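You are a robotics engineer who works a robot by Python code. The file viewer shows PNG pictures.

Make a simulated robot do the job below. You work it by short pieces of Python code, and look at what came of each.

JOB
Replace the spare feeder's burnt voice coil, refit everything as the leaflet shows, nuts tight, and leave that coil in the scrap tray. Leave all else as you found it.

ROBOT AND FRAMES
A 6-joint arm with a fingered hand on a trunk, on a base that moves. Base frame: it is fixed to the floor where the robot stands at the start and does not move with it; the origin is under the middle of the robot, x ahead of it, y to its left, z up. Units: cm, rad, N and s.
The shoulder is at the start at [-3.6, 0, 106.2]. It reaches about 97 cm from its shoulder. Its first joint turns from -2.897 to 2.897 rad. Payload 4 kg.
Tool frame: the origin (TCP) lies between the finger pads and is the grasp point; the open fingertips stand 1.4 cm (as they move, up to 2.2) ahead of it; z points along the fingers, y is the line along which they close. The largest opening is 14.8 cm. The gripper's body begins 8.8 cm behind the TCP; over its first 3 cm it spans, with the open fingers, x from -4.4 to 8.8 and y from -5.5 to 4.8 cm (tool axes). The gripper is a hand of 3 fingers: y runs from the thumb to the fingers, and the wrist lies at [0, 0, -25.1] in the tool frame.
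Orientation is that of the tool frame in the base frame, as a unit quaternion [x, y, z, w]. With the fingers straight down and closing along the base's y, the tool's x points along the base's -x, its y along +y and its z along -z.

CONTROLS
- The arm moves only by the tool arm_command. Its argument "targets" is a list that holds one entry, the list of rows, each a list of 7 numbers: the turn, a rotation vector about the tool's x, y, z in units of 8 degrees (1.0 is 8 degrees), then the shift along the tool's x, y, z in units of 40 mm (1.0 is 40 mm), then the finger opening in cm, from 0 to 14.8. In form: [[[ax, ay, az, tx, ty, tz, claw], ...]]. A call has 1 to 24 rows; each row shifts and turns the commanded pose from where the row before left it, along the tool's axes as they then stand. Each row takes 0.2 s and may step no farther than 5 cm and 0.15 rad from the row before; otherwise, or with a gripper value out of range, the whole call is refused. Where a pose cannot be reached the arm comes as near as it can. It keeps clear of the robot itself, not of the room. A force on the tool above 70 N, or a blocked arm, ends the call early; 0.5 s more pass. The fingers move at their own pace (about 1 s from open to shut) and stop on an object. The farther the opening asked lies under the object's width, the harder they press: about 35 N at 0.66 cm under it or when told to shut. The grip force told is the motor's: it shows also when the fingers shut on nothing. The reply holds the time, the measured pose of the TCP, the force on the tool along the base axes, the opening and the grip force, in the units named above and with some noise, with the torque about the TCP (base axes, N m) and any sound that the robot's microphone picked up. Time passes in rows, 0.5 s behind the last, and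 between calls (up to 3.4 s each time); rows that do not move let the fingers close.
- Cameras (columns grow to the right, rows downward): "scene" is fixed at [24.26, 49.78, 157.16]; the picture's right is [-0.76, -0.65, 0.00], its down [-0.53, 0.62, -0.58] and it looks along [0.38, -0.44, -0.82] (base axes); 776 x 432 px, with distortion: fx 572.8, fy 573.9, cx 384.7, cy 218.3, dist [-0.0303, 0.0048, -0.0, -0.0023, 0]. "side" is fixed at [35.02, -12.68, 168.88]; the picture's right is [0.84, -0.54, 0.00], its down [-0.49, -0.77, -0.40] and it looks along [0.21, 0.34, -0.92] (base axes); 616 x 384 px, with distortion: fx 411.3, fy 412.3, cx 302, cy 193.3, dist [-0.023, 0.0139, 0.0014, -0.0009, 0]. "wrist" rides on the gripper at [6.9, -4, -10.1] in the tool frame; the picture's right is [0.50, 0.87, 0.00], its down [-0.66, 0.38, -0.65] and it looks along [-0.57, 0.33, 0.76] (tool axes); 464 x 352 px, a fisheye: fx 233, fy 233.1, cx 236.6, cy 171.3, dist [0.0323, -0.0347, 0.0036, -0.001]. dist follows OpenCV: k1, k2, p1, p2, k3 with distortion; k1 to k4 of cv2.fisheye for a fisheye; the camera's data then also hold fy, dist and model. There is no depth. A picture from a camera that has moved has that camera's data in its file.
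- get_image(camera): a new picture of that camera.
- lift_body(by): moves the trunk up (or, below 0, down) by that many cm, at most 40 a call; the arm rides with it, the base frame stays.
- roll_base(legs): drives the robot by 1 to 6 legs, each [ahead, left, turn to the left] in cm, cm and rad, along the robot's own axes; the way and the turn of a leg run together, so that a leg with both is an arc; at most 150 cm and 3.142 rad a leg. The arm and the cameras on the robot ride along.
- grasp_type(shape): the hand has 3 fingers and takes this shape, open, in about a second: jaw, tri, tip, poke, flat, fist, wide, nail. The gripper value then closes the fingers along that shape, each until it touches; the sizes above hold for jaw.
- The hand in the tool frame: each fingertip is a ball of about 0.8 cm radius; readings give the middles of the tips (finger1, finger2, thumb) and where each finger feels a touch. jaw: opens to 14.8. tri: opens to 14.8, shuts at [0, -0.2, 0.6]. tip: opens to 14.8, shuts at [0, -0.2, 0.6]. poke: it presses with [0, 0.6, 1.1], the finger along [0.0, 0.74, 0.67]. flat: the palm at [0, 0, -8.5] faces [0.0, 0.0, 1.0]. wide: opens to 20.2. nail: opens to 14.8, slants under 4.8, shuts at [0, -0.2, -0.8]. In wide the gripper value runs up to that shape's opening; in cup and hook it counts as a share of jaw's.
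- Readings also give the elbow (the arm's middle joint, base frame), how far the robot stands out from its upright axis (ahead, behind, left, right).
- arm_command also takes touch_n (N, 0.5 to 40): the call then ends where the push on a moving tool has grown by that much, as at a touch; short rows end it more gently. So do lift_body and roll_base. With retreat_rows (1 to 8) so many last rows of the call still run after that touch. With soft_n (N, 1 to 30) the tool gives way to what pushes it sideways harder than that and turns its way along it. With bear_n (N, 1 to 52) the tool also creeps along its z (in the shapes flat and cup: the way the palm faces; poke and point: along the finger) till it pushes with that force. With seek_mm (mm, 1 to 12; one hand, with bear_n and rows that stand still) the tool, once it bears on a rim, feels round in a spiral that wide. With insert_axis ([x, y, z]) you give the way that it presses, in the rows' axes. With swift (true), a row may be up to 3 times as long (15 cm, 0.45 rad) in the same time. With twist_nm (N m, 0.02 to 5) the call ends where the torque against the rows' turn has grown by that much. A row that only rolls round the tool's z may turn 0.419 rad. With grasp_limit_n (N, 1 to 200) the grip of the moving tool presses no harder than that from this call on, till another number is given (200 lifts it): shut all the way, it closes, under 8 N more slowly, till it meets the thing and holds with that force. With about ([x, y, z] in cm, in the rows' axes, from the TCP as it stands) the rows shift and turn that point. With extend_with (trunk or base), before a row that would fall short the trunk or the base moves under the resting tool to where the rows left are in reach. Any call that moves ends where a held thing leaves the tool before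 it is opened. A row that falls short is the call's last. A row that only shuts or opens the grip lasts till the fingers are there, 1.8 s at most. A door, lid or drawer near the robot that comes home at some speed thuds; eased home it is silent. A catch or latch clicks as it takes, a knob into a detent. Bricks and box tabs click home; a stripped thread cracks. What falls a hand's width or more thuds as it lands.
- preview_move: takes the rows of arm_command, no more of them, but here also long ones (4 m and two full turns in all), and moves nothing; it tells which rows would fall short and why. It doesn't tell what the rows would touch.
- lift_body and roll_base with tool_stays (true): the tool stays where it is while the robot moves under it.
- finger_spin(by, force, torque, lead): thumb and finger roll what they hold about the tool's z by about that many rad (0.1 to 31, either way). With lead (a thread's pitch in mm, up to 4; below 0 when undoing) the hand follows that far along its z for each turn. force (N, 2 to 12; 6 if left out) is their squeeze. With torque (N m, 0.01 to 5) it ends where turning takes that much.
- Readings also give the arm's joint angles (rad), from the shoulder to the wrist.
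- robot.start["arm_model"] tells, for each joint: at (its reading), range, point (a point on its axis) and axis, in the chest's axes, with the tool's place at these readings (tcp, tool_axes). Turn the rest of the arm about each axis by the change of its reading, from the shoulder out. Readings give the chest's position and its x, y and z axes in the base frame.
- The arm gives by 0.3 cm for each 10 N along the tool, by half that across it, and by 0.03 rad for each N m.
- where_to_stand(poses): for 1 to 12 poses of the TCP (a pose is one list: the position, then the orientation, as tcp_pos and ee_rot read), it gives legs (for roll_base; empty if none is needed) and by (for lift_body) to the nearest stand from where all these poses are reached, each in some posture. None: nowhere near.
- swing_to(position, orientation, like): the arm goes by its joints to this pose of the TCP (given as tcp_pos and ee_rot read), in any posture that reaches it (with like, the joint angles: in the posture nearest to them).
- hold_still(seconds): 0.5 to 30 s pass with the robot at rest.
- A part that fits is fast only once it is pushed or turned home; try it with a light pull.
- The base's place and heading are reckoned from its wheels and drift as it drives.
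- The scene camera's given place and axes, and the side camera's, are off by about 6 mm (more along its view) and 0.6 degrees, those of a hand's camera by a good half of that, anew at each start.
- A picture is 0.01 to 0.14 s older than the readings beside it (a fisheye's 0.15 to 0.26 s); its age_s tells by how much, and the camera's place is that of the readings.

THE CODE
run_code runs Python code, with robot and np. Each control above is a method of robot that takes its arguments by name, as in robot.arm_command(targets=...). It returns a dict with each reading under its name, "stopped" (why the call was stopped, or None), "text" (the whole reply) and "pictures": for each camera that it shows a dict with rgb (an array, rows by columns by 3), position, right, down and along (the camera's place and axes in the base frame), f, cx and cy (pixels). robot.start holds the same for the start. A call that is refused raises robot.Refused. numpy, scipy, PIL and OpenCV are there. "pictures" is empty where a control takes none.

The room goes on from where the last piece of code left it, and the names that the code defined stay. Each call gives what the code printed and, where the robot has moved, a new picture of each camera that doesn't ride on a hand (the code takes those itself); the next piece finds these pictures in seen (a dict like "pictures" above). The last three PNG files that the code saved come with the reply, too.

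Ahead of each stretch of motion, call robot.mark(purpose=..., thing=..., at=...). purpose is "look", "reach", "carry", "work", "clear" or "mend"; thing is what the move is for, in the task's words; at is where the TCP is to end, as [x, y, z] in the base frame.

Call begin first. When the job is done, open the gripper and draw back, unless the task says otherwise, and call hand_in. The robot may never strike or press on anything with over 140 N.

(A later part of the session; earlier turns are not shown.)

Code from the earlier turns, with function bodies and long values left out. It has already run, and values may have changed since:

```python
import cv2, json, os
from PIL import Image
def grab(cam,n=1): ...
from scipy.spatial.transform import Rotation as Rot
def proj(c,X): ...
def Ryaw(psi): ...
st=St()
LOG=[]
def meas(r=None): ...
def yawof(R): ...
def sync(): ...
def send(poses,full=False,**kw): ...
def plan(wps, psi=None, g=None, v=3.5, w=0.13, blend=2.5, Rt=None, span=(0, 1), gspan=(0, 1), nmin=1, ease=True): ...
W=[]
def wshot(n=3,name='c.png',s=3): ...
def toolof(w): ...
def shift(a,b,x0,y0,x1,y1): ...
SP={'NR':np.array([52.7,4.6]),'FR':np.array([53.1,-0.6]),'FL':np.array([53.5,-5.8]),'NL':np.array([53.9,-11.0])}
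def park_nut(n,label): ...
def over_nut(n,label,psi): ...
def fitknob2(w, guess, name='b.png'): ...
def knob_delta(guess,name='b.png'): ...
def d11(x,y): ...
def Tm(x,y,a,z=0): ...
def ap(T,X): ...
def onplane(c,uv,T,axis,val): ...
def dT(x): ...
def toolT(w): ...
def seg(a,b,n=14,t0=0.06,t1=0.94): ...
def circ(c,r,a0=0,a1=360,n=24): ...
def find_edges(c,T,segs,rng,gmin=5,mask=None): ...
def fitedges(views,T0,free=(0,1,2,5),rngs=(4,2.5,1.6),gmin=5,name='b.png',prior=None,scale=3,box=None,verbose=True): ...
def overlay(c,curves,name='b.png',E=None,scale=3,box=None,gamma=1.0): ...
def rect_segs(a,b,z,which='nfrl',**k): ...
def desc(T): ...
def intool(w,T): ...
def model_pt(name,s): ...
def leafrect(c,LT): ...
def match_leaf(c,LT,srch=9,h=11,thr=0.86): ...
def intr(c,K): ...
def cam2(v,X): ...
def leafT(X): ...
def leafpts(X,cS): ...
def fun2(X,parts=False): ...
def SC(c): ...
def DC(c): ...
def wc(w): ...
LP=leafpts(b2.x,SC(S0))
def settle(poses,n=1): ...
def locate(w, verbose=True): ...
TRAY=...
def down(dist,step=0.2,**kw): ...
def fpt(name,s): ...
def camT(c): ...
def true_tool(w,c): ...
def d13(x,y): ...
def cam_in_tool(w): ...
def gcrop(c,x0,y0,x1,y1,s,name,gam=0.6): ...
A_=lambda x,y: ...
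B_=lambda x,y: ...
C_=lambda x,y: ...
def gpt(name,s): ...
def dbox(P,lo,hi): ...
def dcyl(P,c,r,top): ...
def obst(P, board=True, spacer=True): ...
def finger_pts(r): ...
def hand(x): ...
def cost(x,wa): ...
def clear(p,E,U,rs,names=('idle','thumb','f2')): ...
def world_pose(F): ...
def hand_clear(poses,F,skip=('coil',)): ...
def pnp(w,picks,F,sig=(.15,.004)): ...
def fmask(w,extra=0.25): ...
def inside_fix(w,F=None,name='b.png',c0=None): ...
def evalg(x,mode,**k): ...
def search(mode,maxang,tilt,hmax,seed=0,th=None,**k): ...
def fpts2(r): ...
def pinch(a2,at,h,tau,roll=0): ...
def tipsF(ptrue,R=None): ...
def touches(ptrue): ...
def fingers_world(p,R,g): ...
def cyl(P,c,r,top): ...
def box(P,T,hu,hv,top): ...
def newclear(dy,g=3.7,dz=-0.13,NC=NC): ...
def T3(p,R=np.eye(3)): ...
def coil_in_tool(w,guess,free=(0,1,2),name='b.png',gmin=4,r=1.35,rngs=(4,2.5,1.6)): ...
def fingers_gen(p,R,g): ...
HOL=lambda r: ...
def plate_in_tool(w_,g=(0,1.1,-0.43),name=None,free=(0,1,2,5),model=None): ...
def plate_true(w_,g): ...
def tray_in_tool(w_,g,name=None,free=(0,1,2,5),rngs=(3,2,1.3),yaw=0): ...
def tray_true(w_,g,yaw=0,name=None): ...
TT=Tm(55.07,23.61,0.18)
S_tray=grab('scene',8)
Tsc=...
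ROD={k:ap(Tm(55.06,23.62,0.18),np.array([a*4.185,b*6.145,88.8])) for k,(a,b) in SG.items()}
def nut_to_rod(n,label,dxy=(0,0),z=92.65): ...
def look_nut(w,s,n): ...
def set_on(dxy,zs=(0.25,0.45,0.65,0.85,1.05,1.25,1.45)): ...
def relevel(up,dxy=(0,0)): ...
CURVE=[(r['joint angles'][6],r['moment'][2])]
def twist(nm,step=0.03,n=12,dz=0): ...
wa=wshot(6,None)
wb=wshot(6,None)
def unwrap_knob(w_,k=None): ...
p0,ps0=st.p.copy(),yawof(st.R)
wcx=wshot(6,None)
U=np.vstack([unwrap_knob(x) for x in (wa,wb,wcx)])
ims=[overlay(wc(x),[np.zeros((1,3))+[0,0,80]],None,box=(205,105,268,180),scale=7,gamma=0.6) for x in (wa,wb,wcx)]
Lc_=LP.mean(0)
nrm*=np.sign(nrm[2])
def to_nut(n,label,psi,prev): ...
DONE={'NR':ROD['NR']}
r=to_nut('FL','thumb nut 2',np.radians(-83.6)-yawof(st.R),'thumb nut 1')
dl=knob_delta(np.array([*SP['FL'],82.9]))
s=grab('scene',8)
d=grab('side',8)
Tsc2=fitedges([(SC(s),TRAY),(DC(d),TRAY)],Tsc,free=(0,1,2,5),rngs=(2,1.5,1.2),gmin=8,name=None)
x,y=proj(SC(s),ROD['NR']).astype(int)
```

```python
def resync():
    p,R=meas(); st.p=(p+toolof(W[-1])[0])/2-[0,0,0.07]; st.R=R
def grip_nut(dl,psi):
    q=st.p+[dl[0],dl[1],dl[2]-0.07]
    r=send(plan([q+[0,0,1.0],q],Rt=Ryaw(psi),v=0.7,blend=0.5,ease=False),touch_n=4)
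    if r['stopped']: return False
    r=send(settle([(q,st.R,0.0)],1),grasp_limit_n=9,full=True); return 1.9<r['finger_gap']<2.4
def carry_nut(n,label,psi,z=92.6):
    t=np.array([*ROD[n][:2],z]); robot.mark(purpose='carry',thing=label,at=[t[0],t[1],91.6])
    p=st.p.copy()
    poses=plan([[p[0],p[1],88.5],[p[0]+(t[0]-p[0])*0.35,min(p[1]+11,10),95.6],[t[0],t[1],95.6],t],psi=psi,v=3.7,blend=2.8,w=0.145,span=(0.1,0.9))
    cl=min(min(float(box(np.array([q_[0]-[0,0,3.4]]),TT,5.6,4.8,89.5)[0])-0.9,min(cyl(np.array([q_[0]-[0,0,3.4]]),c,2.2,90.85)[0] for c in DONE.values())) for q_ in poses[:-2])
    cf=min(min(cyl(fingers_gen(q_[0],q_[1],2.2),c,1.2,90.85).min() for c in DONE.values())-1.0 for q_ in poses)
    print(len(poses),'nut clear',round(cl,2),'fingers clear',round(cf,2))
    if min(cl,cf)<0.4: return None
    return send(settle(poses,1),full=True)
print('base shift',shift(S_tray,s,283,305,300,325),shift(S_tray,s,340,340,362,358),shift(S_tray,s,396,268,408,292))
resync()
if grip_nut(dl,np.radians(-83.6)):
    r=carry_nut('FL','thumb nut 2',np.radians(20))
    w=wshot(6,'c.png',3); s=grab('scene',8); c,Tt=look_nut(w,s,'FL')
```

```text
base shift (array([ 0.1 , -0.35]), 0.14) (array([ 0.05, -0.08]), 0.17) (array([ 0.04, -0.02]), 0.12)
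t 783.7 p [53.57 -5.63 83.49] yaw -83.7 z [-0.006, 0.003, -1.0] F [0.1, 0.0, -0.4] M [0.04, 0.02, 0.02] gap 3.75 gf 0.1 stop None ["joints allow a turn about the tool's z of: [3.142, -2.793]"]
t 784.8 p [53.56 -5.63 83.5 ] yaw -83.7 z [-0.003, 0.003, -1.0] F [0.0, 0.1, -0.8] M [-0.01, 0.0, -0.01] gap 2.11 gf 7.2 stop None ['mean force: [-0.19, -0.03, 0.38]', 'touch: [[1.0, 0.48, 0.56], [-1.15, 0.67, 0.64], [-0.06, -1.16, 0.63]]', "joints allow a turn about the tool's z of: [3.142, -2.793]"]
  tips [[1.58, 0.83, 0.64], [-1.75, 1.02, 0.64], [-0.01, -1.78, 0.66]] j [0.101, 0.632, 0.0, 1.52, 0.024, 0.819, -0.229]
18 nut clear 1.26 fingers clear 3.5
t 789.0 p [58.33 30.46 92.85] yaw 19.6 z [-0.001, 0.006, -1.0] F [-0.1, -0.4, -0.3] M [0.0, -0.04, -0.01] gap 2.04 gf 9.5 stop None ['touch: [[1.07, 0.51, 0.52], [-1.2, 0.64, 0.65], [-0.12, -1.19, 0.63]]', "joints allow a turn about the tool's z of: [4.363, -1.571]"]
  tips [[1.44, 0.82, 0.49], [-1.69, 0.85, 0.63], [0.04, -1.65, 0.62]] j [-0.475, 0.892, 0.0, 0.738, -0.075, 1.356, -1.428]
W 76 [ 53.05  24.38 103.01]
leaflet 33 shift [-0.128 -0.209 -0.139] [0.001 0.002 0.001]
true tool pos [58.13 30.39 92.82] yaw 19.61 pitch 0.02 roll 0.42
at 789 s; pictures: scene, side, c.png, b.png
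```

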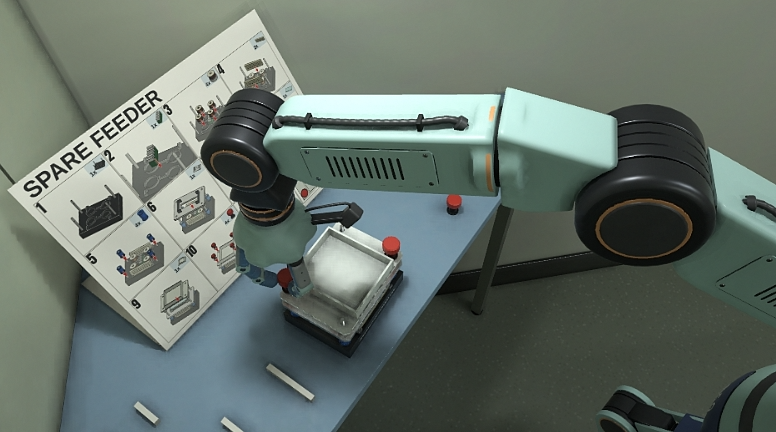

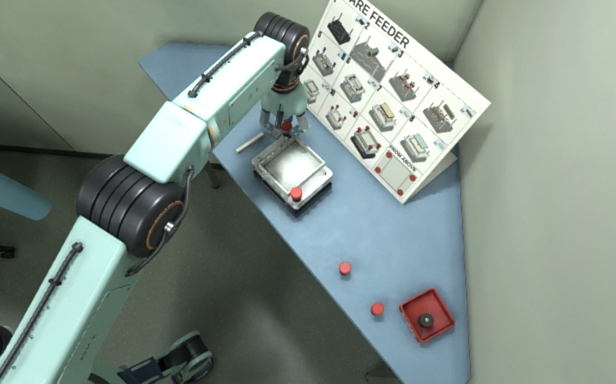

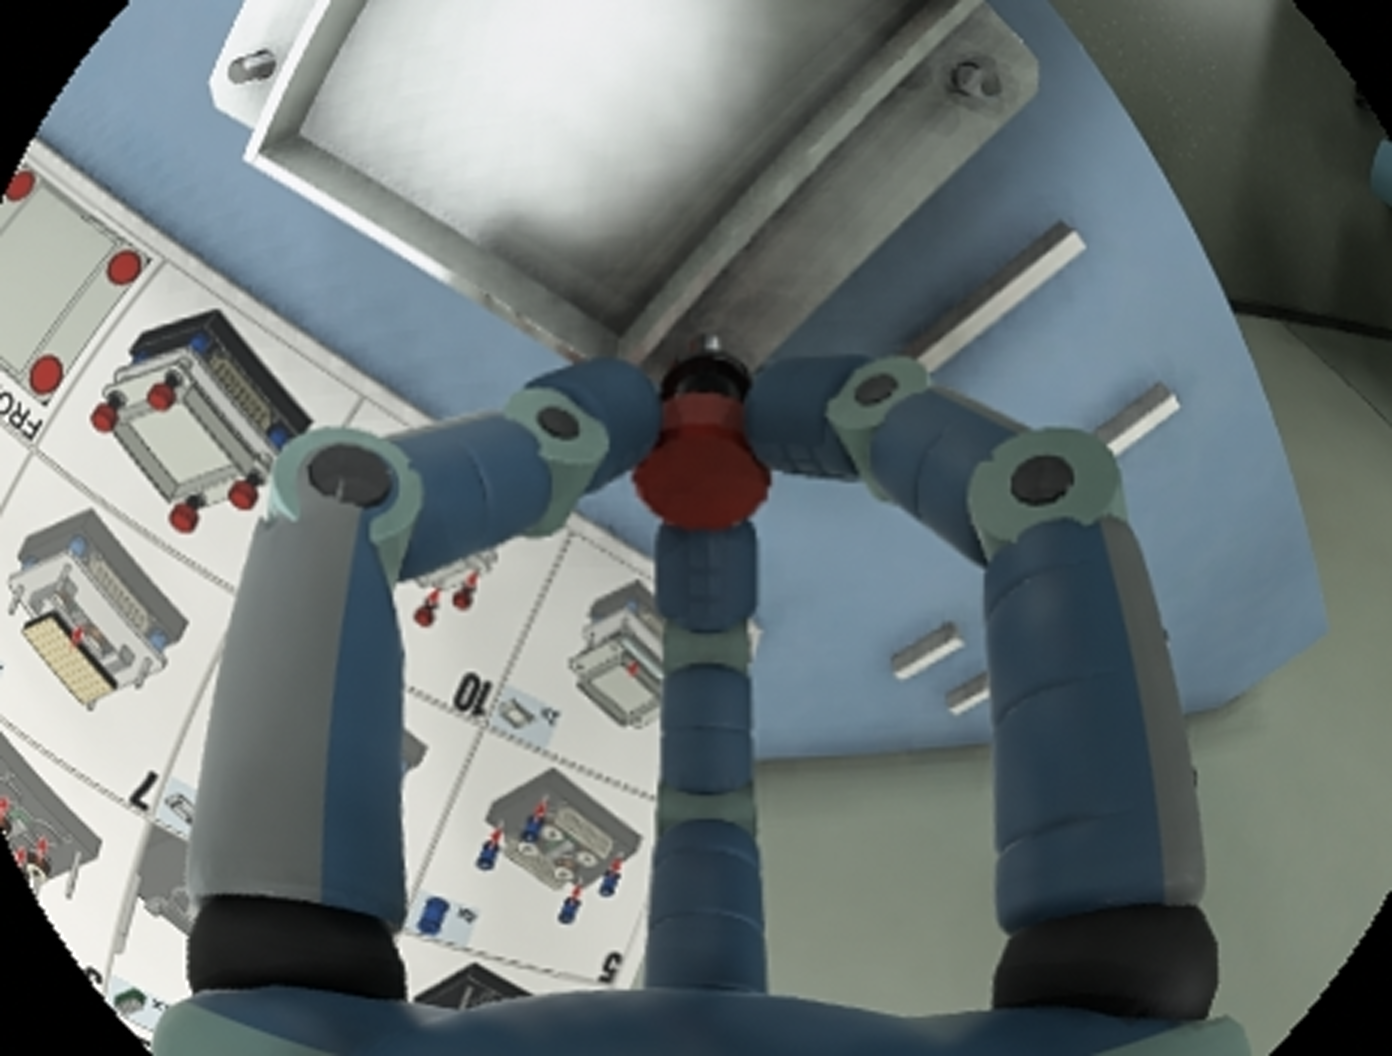

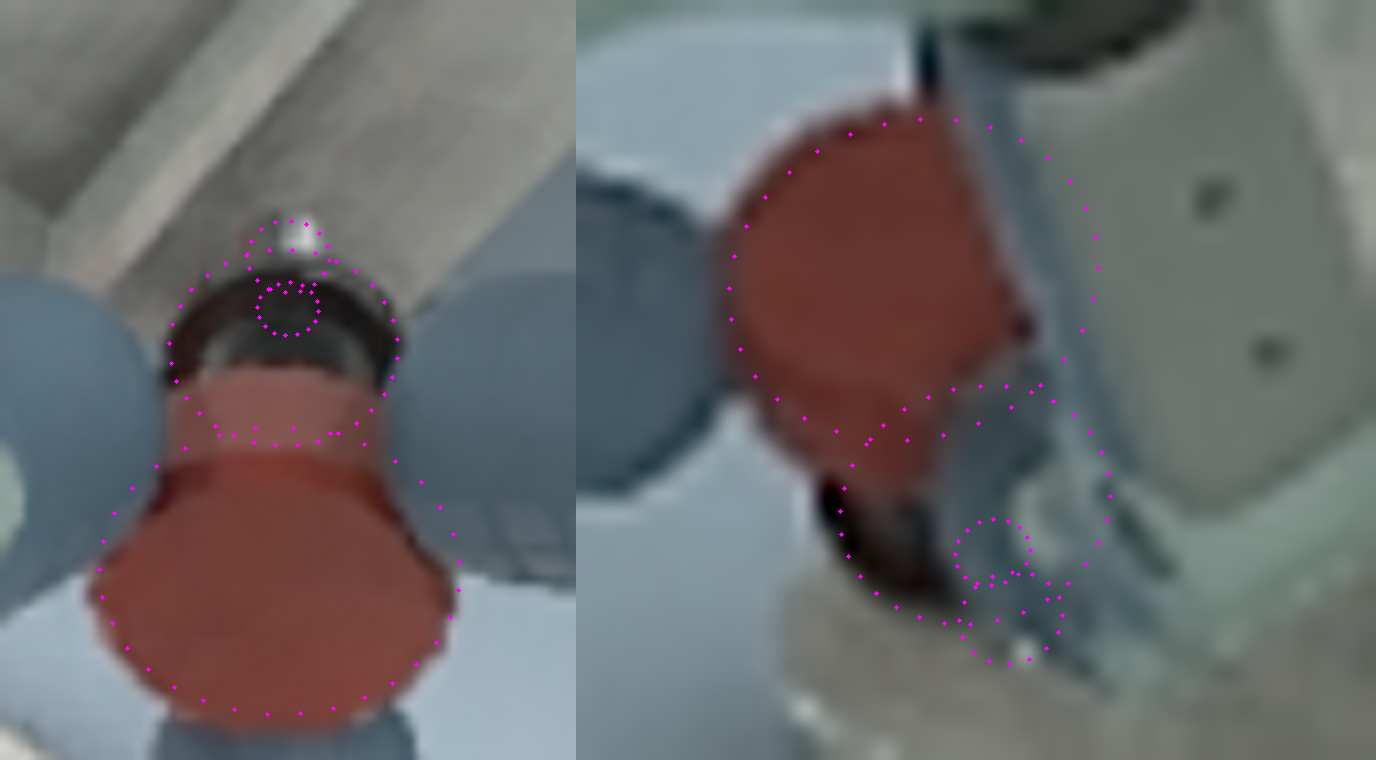

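```python
r=set_on((-0.11,-0.07),zs=(0.2,0.4,0.6,0.8,1.0,1.2,1.4,1.6))
w=wshot(6,None); s=grab('scene',8); c,Tt=look_nut(w,s,'FL'); S_on=s; D_on=grab('side',8)
print(st.p)
```

```text
t 791.4 p [58.2  30.45 91.6 ] yaw 19.6 z [0.001, 0.006, -1.0] F [-0.4, 0.4, 0.9] M [-0.01, -0.02, 0.0] gap 2.0 gf 9.3 stop stopped in row 8: the force on the tool changed by as much as was asked; the commanded pose now lies on the row's line, as far along as the tool got ['touch: [[0.94, 0.48, 0.59], [-1.22, 0.59, 0.52], [-0.07, -1.19, 0.56]]', "joints allow a turn about the tool's z of: [4.363, -1.571]", "stopped in row 8: the force on the tool changed by as much as was asked; the commanded pose now lies on the row's line, as far along as the tool got"]
  tips [[1.5, 0.72, 0.55], [-1.62, 0.85, 0.58], [0.04, -1.65, 0.62]] j [-0.475, 0.892, 0.0, 0.777, -0.077, 1.316, -1.426]
W 77 [ 52.96  24.26 101.6 ]
leaflet 31 shift [-0.156 -0.184 -0.024] [-0.     0.001 -0.001]
true tool pos [58.05 30.3  91.54] yaw 19.66 pitch -0.18 roll 0.33
[57.967 30.345 91.5  ]
at 791 s; pictures: scene, side, b.png
```

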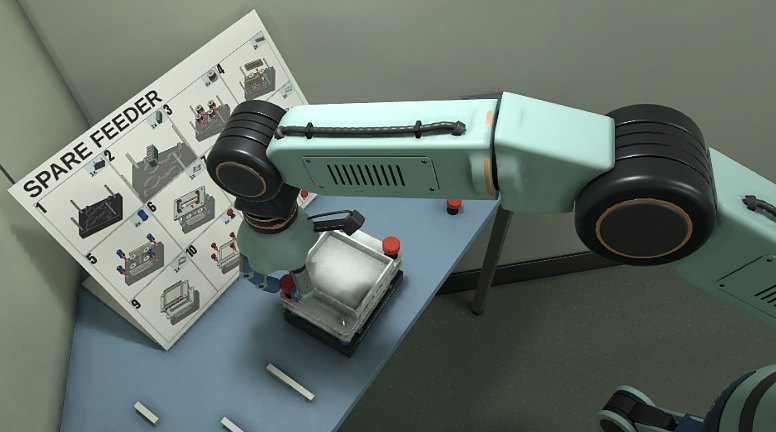

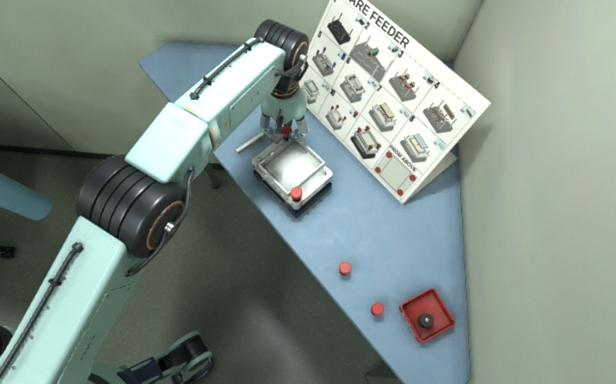

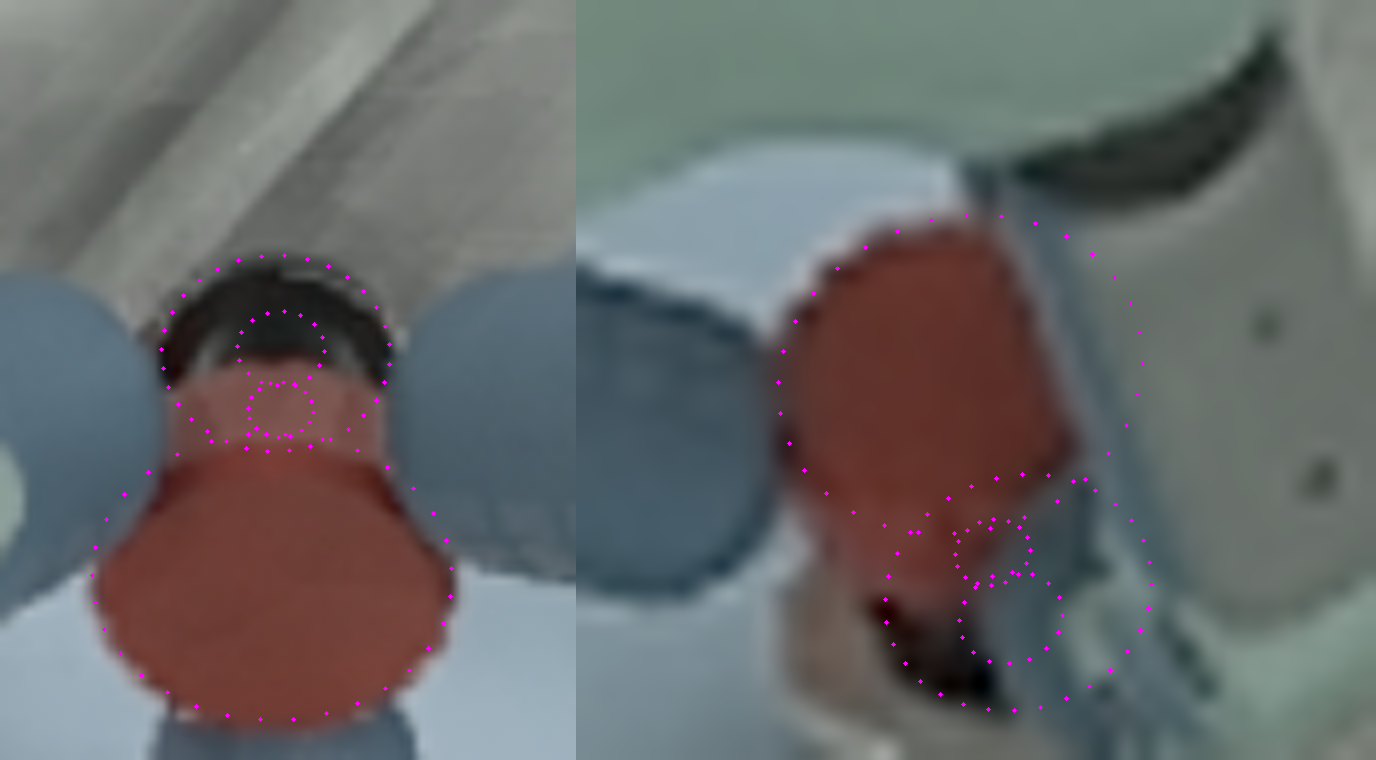

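```python
def j7(): return st.last['joint angles'][6]
def roll_rows(th,step,g):
    n=int(np.ceil(abs(th)/step))+1; v=np.ones(n); v[0]=v[-1]=0.5; v*=th/v.sum()
    return [[0,0,float(a/np.radians(8)),0,0,0,float(g)] for a in v]
def raw(rows,**kw):
    r=robot.arm_command(targets=[rows],**kw); st.last=r; LOG.append({k:v for k,v in r.items() if k!='pictures'})
    if r['stopped']: sync()
    else:
        for x in rows: st.p=st.p+st.R@(np.array(x[3:6])*4); st.R=st.R@Rot.from_rotvec(np.array(x[:3])*np.radians(8)).as_matrix()
    st.g=rows[-1][6]
    print('t',r['time_s'],'p',r['tcp_pos'],'j7',r['joint angles'][6],'F',r['ft_force'],'M',r['moment'],'gap',r['finger_gap'],'gf',r['grasp_force'],r.get('touch'),'|',r['stopped'],[l for l in r['text'].split('\n') if 'sound' in l or 'heard' in l or 'crack' in l]); return r
def shift_row(dw,g): return [0,0,0,*[float(x) for x in st.R.T@np.array(dw)/4],float(g)]
JM=2.72
robot.mark(purpose='work',thing='thumb nut 2',at=[*ROD['FL'][:2],91.2])
j0=j7(); r=raw([shift_row([0.04,0.05,-0.05],0)]+roll_rows(JM-j0,0.33,0),twist_nm=0.15,grasp_limit_n=10); TOT=j7()-j0; print(TOT)
w=wshot(6,None); s=grab('scene',8); c,Tt=look_nut(w,s,'FL')
```

```text
t 794.7 p [58.18, 30.33, 91.49] j7 2.721 F [4.8, -0.1, 0.1] M [-0.01, -0.05, 0.01] gap 1.99 gf 9.9 [[1.02, 0.53, 0.57], [-1.22, 0.61, 0.59], [-0.13, -1.28, 0.58]] | None []
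4.147
W 78 [ 66.07  29.39 101.56]
leaflet: too few 0
true tool pos [58.08 30.54 91.47] yaw 142.08 pitch -0.07 roll -0.22
at 795 s; pictures: scene, side, b.png
```

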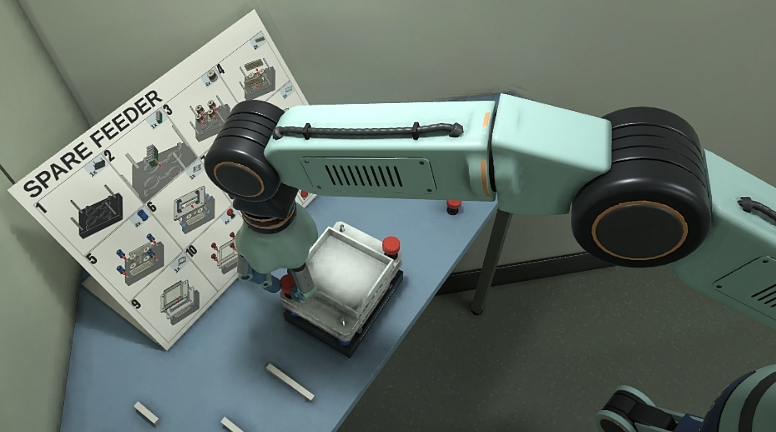

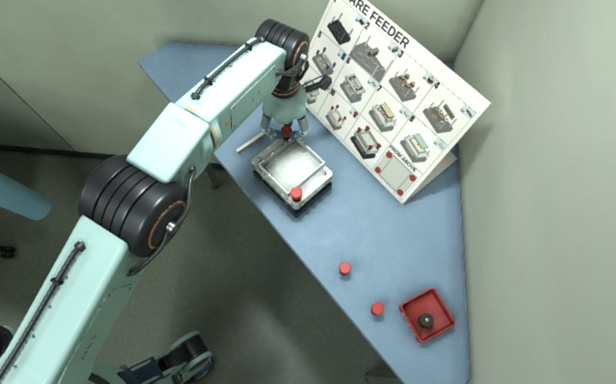

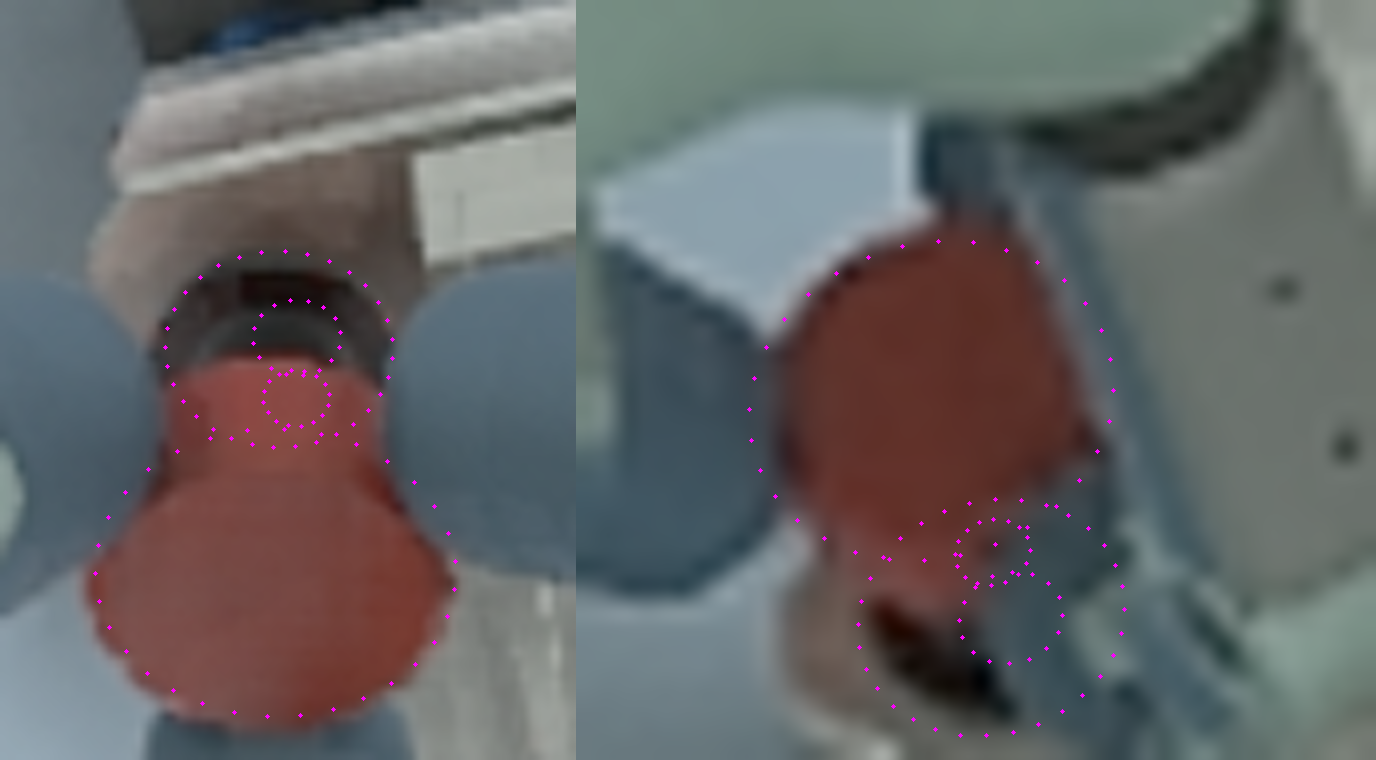

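```python
def rewind(dz,dxy=(0,0),to=None,lim=10):
    to=-JM if to is None else to
    rows=[[0,0,0,0,0,0,3.2]]+roll_rows(to-j7(),0.41,3.2)+[shift_row([0,0,0],3.2)]
    # the small shift is given in the axes as they stand after the roll
    Rend=st.R@Rot.from_rotvec([0,0,to-j7()]).as_matrix()
    rows[-1]=[0,0,0,*[float(x) for x in Rend.T@np.array([dxy[0],dxy[1],-dz])/4],3.2]
    return raw(rows+[[0,0,0,0,0,0,0.0]],grasp_limit_n=lim)
def stroke(step=0.41,nm=0.13,to=None,**kw):
    global TOT
    to=JM if to is None else to; j0=j7(); r=raw(roll_rows(to-j0,step,0),twist_nm=nm,**kw); TOT+=j7()-j0; print('   turned in all %.2f rad'%TOT); return r
for i in range(2):
    rewind(0.07,(0.04,0) if i==0 else (0,0)); r=stroke()
    if r['stopped']: break
w=wshot(6,None); s=grab('scene',8); c,Tt=look_nut(w,s,'FL')
```

```text
t 800.6 p [58.11, 30.58, 91.32] j7 -2.719 F [1.5, -0.1, 0.3] M [-0.01, -0.03, 0.0] gap 2.02 gf 6.8 [[1.04, 0.6, 0.63], [-1.14, 0.61, 0.59], [-0.19, -1.31, 0.58]] | None []
t 804.5 p [58.2, 30.38, 91.32] j7 2.709 F [-0.9, -0.8, -0.4] M [0.03, 0.03, 0.02] gap 1.95 gf 7.0 [[1.04, 0.57, 0.51], [-1.11, 0.58, 0.6], [-0.07, -1.31, 0.6]] | None []
   turned in all 9.57 rad
t 809.8 p [58.15, 30.4, 91.37] j7 -2.714 F [-0.8, 0.0, -1.1] M [-0.03, -0.05, 0.02] gap 2.3 gf 7.3 [[1.06, 0.64, 0.53], [-1.13, 0.55, 0.43], [-0.03, -1.27, 0.46]] | None []
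t 813.2 p [58.2, 30.4, 91.3] j7 2.716 F [-0.1, -0.1, 0.1] M [0.03, -0.01, 0.05] gap 2.18 gf 9.6 [[1.06, 0.56, 0.54], [-1.09, 0.62, 0.49], [0.02, -1.36, 0.58]] | None []
   turned in all 15.00 rad
W 79 [ 66.03  29.26 101.28]
leaflet: too few 0
true tool pos [58.02 30.4  91.21] yaw 142.19 pitch -0.18 roll -0.18
at 813 s; pictures: scene, side, b.png
```

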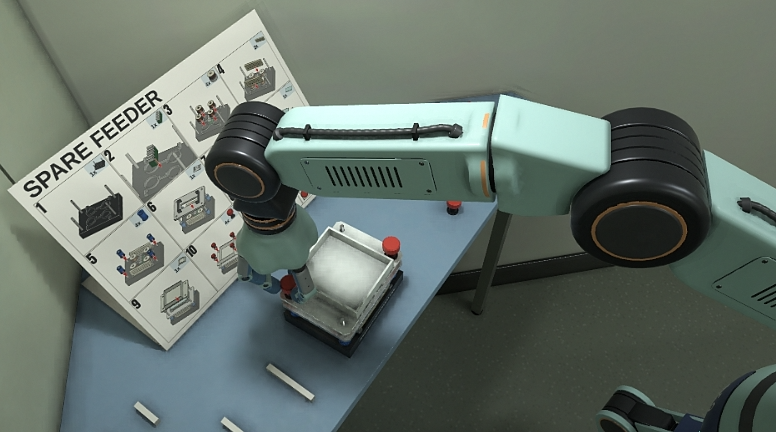

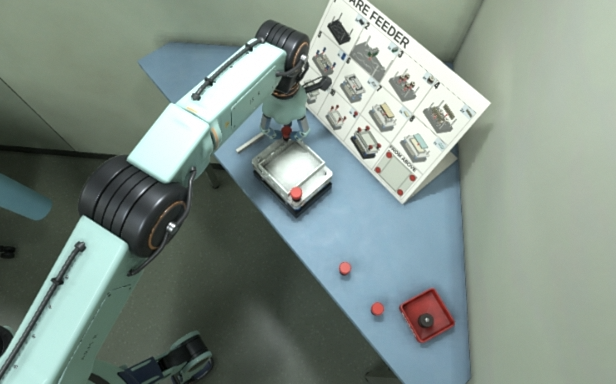

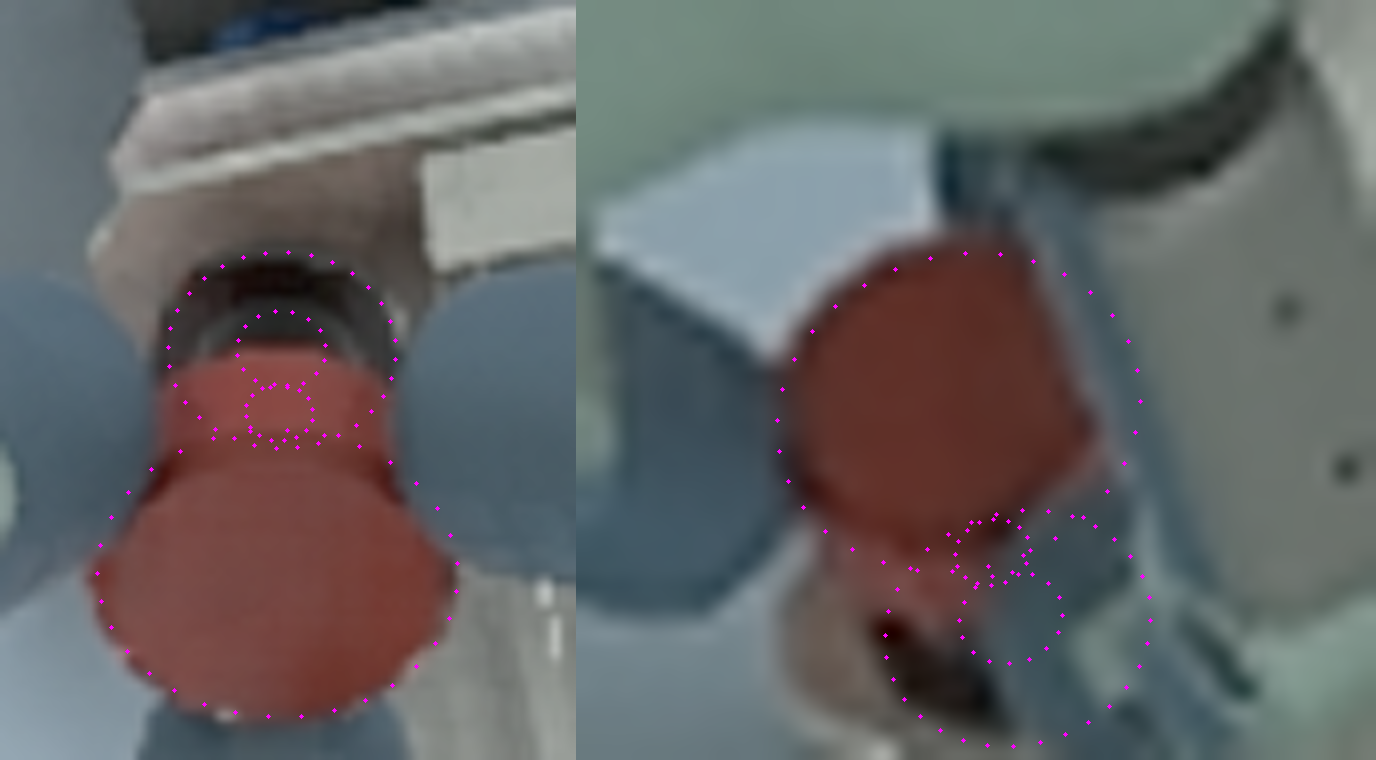

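```python
for i,(dz,lim,step) in enumerate([(0.05,10,0.41),(0.05,18,0.3),(0.0,18,0.25)]):
    rewind(dz,lim=lim); r=stroke(step,0.12)
    if r['stopped']: break
w=wshot(6,None); s=grab('scene',8); c,Tt=look_nut(w,s,'FL')
```

```text
t 818.7 p [58.2, 30.41, 91.33] j7 -2.719 F [1.2, 0.4, 0.3] M [-0.01, 0.03, 0.02] gap 2.18 gf 9.9 [[0.98, 0.61, 0.43], [-1.11, 0.71, 0.49], [0.07, -1.17, 0.58]] | None []
t 822.1 p [58.22, 30.41, 91.26] j7 2.723 F [0.2, -0.8, 0.7] M [0.0, 0.03, 0.04] gap 2.29 gf 10.1 [[0.98, 0.63, 0.44], [-1.06, 0.57, 0.47], [-0.03, -1.28, 0.53]] | None []
   turned in all 20.45 rad
t 827.5 p [58.18, 30.41, 91.29] j7 -2.723 F [0.4, 1.0, 0.8] M [-0.02, -0.01, -0.02] gap 2.32 gf 17.7 [[1.12, 0.6, 0.46], [-1.02, 0.71, 0.47], [0.07, -1.29, 0.54]] | None []
t 831.9 p [58.16, 30.47, 91.09] j7 2.717 F [-2.7, -0.2, 0.8] M [0.0, 0.03, 0.11] gap 2.25 gf 18.1 [[1.2, 0.34, 0.47], [-0.91, 0.64, 0.5], [-0.06, -1.32, 0.47]] | None []
   turned in all 25.89 rad
t 837.3 p [58.17, 30.52, 91.14] j7 -2.717 F [0.4, 0.6, -0.5] M [0.0, -0.05, 0.03] gap 2.05 gf 18.4 [[0.94, 0.7, 0.54], [-1.11, 0.69, 0.62], [0.01, -1.25, 0.64]] | None []
t 838.8 p [58.21, 30.57, 91.12] j7 -2.066 F [-1.1, -1.2, 0.1] M [-0.04, 0.01, 0.08] gap 2.05 gf 17.6 [[1.18, 0.62, 0.47], [-0.97, 0.76, 0.53], [0.0, -1.22, 0.58]] | stopped in row 4: the torque grew by the amount asked; the commanded pose is now the measured one []
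   turned in all 26.54 rad
W 80 [ 57.57  22.46 101.07]
leaflet 18 shift [ 0.016 -0.105  0.127] [-0.002 -0.002  0.004]
true tool pos [58.12 30.48 91.16] yaw 56.29 pitch -0.33 roll 0.10
at 839 s; pictures: scene, side, b.png
```

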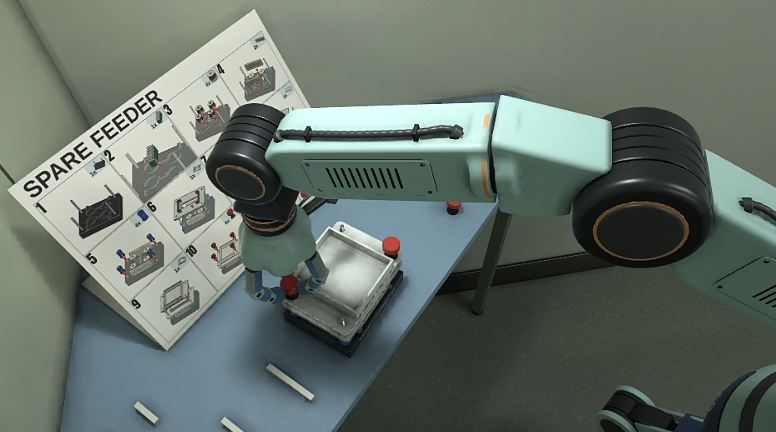

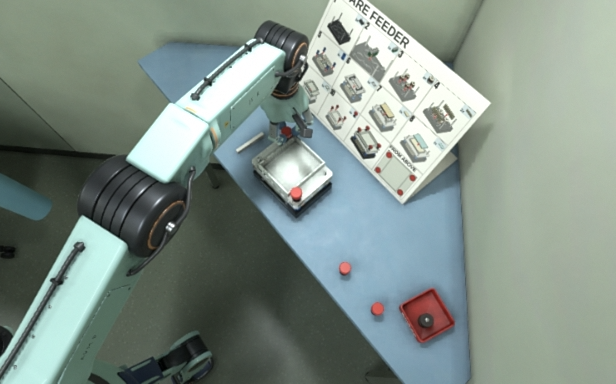

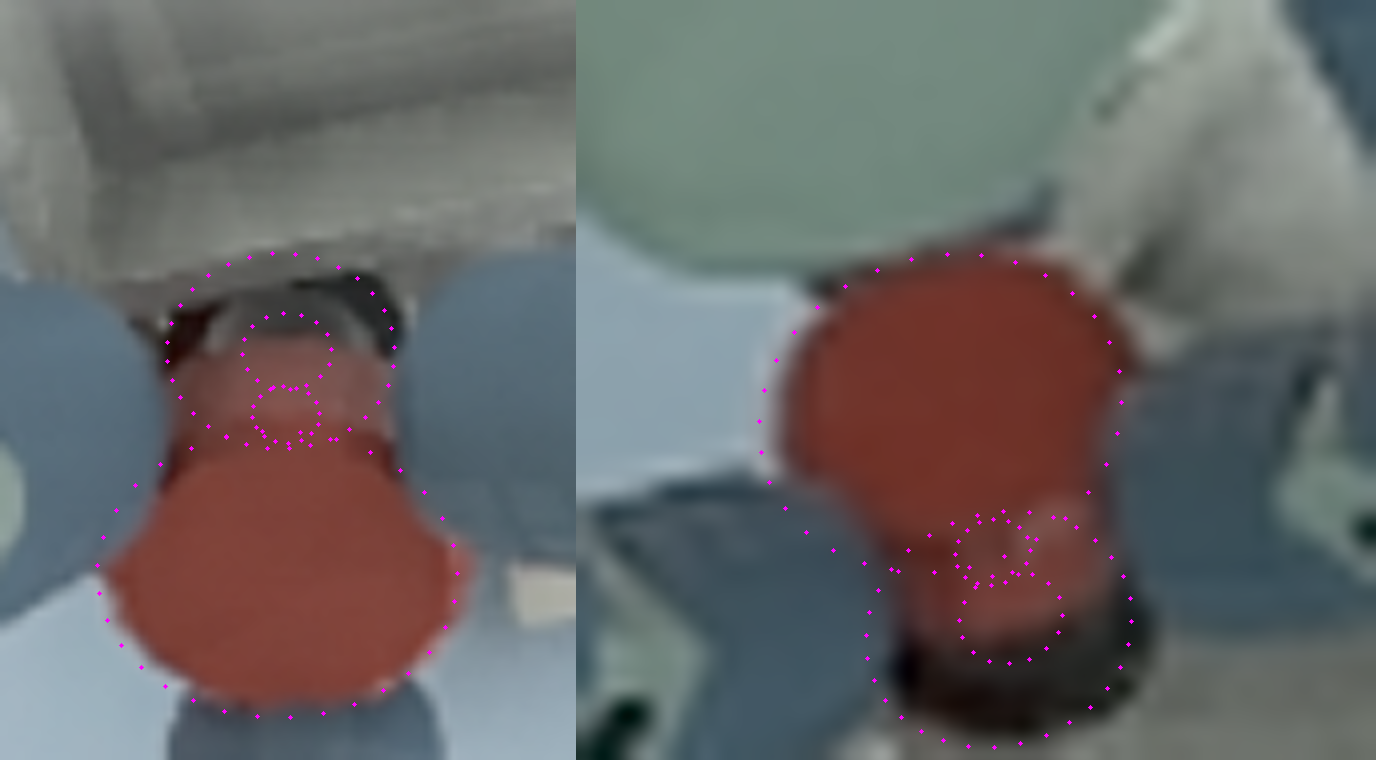

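```python
def slow(nm,step=0.08,n=20):
    global TOT
    j0=j7(); n=int(min(n,(2.85-j0)/step)); r=raw([[0,0,float(step/np.radians(8)),0,0,0,0.0]]*n,twist_nm=nm); TOT+=j7()-j0; print('   turned in all %.2f rad'%TOT); return r
r=slow(0.12)
if r['moment'][2]<0.26: r=slow(max(0.08,0.32-r['moment'][2]),0.05)
w=wshot(6,None); s=grab('scene',8); c,Tt=look_nut(w,s,'FL')
```

```text
t 840.3 p [58.29, 30.54, 90.99] j7 -1.85 F [0.2, -0.4, 0.2] M [0.0, 0.0, 0.15] gap 2.05 gf 18.3 [[1.09, 0.64, 0.48], [-0.93, 0.71, 0.52], [0.1, -1.21, 0.55]] | stopped in row 4: the torque grew by the amount asked; the commanded pose is now the measured one []
   turned in all 26.75 rad
t 844.6 p [58.31, 30.51, 90.99] j7 -1.365 F [-0.6, -0.3, -0.1] M [-0.02, 0.02, 0.28] gap 2.05 gf 17.9 [[1.22, 0.56, 0.5], [-1.02, 0.72, 0.48], [0.09, -1.36, 0.6]] | stopped in row 11: the torque grew by the amount asked; the commanded pose is now the measured one []
   turned in all 27.24 rad
W 81 [ 52.56  24.86 101.14]
leaflet 28 shift [ 0.004 -0.264  0.002] [-0.    -0.003 -0.   ]
true tool pos [58.2  30.4  91.07] yaw 16.23 pitch -0.18 roll -0.23
at 845 s; pictures: scene, side, b.png
```

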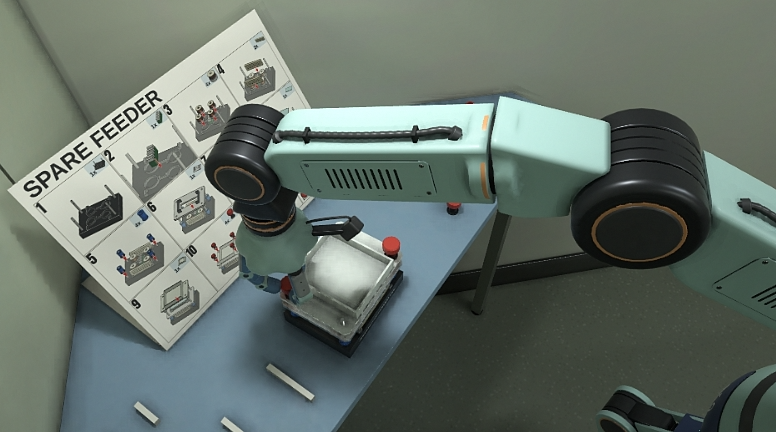

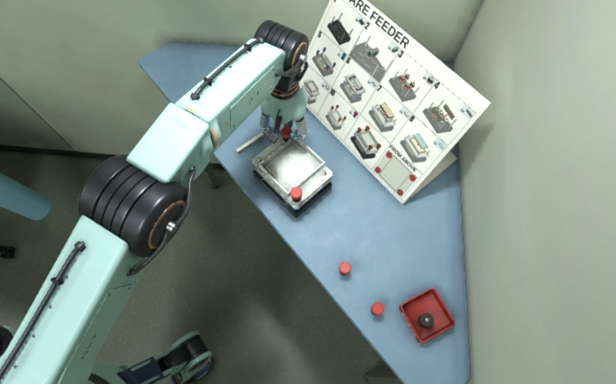

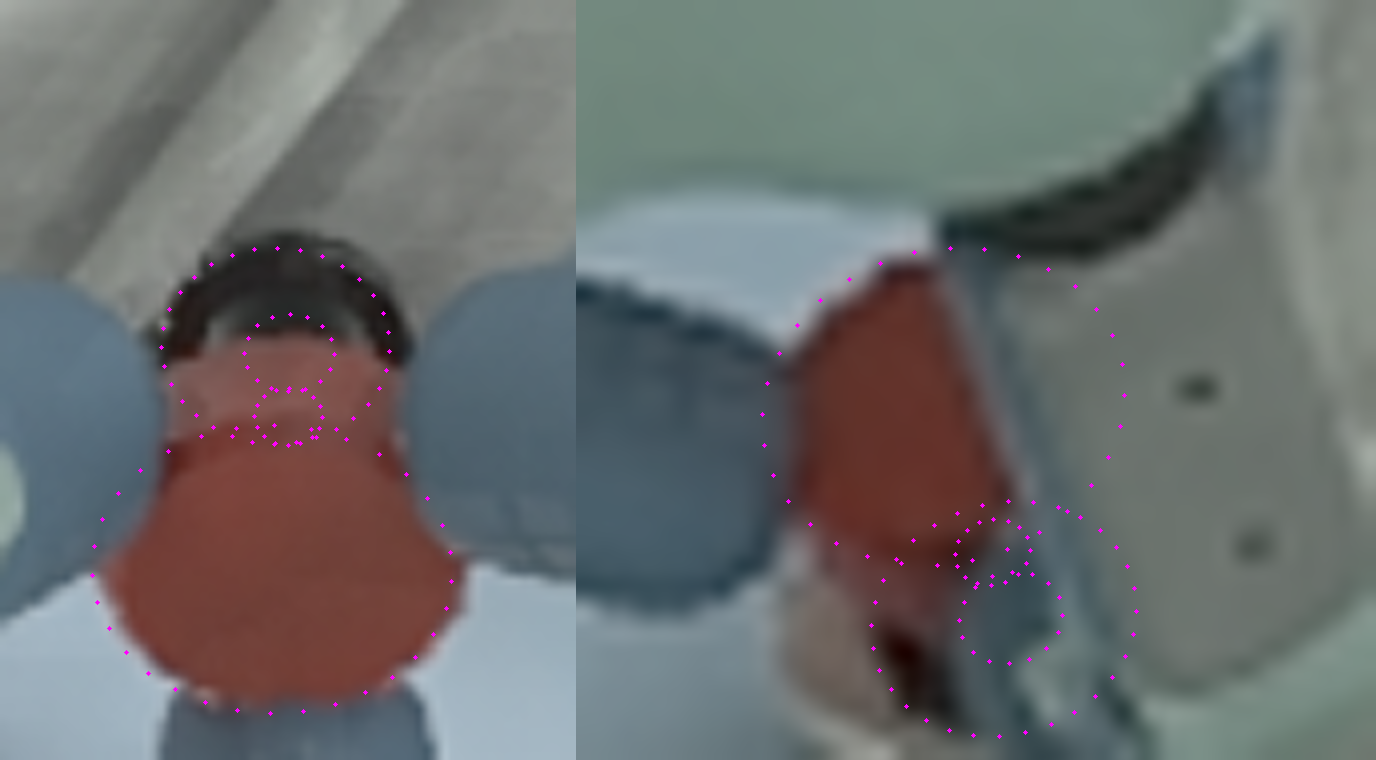

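```python
r=slow(0.07,0.03,8)
w=wshot(6,None); s=grab('scene',8); c,Tt=look_nut(w,s,'FL')
```

```text
t 846.1 p [58.31, 30.51, 90.98] j7 -1.276 F [-0.4, 0.0, -0.6] M [-0.04, 0.02, 0.36] gap 2.05 gf 18.2 [[1.2, 0.7, 0.55], [-1.02, 0.56, 0.43], [0.14, -1.24, 0.61]] | stopped in row 4: the torque grew by the amount asked; the commanded pose is now the measured one []
   turned in all 27.33 rad
W 82 [ 52.34  25.28 101.2 ]
leaflet 27 shift [-0.234 -0.195 -0.016] [ 0.001 -0.001  0.002]
true tool pos [58.21 30.36 91.09] yaw 11.12 pitch -0.02 roll -0.25
at 846 s; pictures: scene, side, b.png
```

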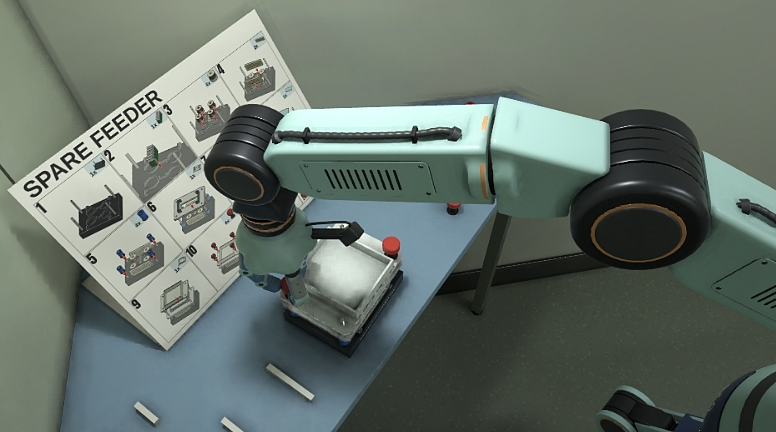

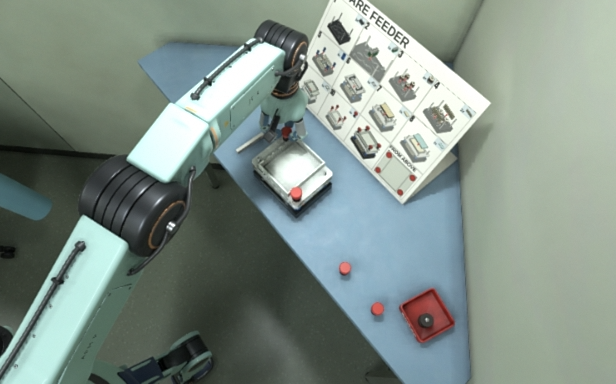

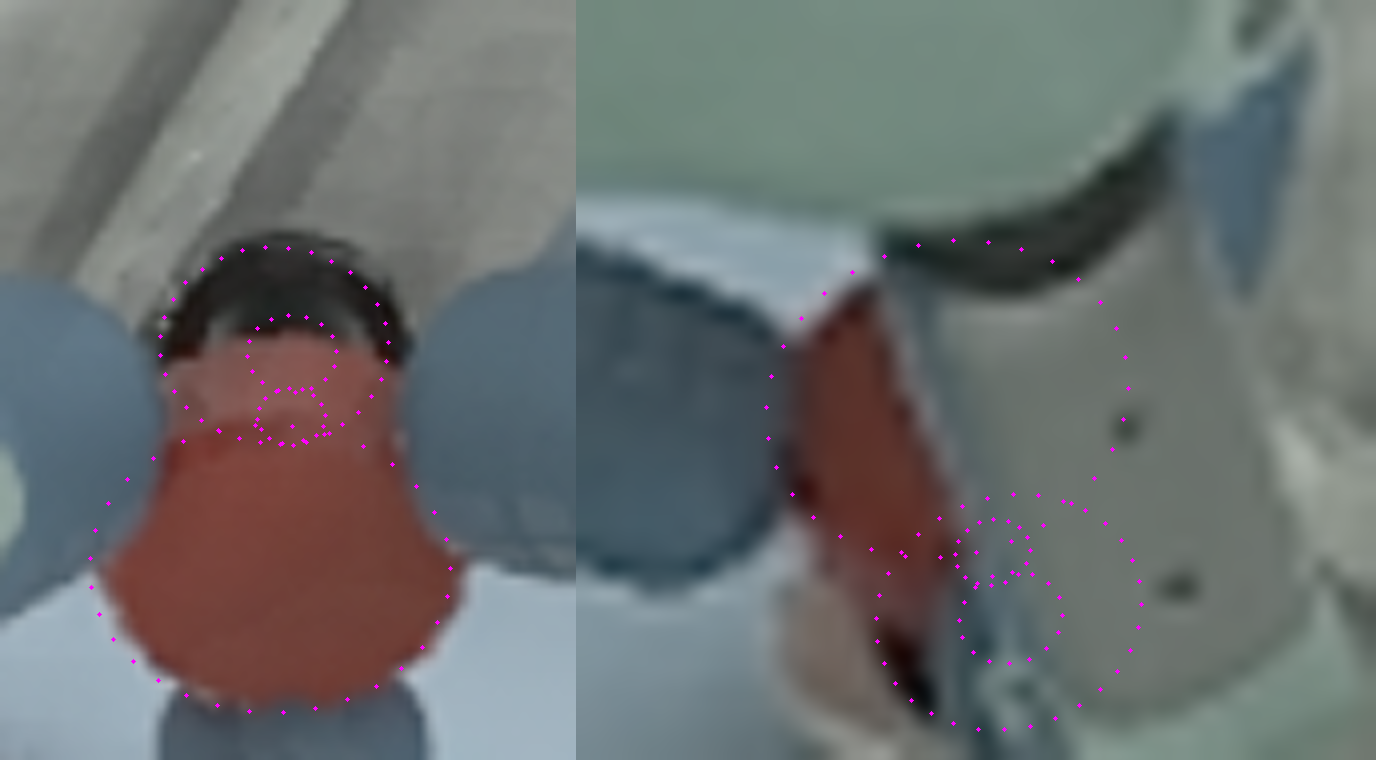

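```python
DONE['FL']=ROD['FL']; st.p=np.array([58.2,30.42,91.05])
r=to_nut('FR','thumb nut 3',np.radians(36.4)-yawof(st.R),'thumb nut 2')
dl=knob_delta(np.array([*SP['FR'],82.9])); print(dl)
s=grab('scene',8); d=grab('side',8)
print('base shift',shift(S_tray,s,283,305,300,325),shift(S_tray,s,340,340,362,358),shift(S_tray,s,396,268,408,292))
overlay(SC(s),[circ(v,0.25,n=10)[0] for v in ROD.values()],'a.png')
```

```text
t 847.9 p [58.29 30.48 91.02] yaw 10.7 z [0.002, 0.0, -1.0] F [0.9, 0.7, 0.2] M [0.0, 0.02, 0.01] gap 3.98 gf 0.1 stop None ['mean force: [0.09, 0.08, 0.06]', "joints allow a turn about the tool's z of: [4.189, -1.745]"]
13 [0.7, 2.5, 3.2, 4.1, 3.2, 2.9, 4.6, 7.0, 8.7, 9.8, 10.6, 10.7, 10.7]
t 850.8 p [52.73 -0.45 85.1 ] yaw 36.0 z [0.001, 0.003, -1.0] F [-0.4, -0.4, 0.2] M [0.0, 0.01, 0.03] gap 3.98 gf 0.0 stop None ["joints allow a turn about the tool's z of: [5.236, -0.698]"]
  tips [[2.31, 1.43, 0.71], [-2.36, 1.34, 0.42], [0.08, -2.74, 0.58]] j [0.01, 0.583, 0.0, 1.559, 0.005, 0.824, -2.213]
W 83 [49.5  -7.83 95.24]
knob [53.113 -0.482 82.89 ] in tool [-0.211 -0.235  2.293] e 0.012
[ 0.333 -0.046 -1.843]
base shift (array([ 0.11, -0.25]), 0.17) (array([ 0.05, -0.06]), 0.18) (array([ 0.03, -0.01]), 0.12)
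at 851 s; pictures: scene, side, c.png, b.png, a.png
```

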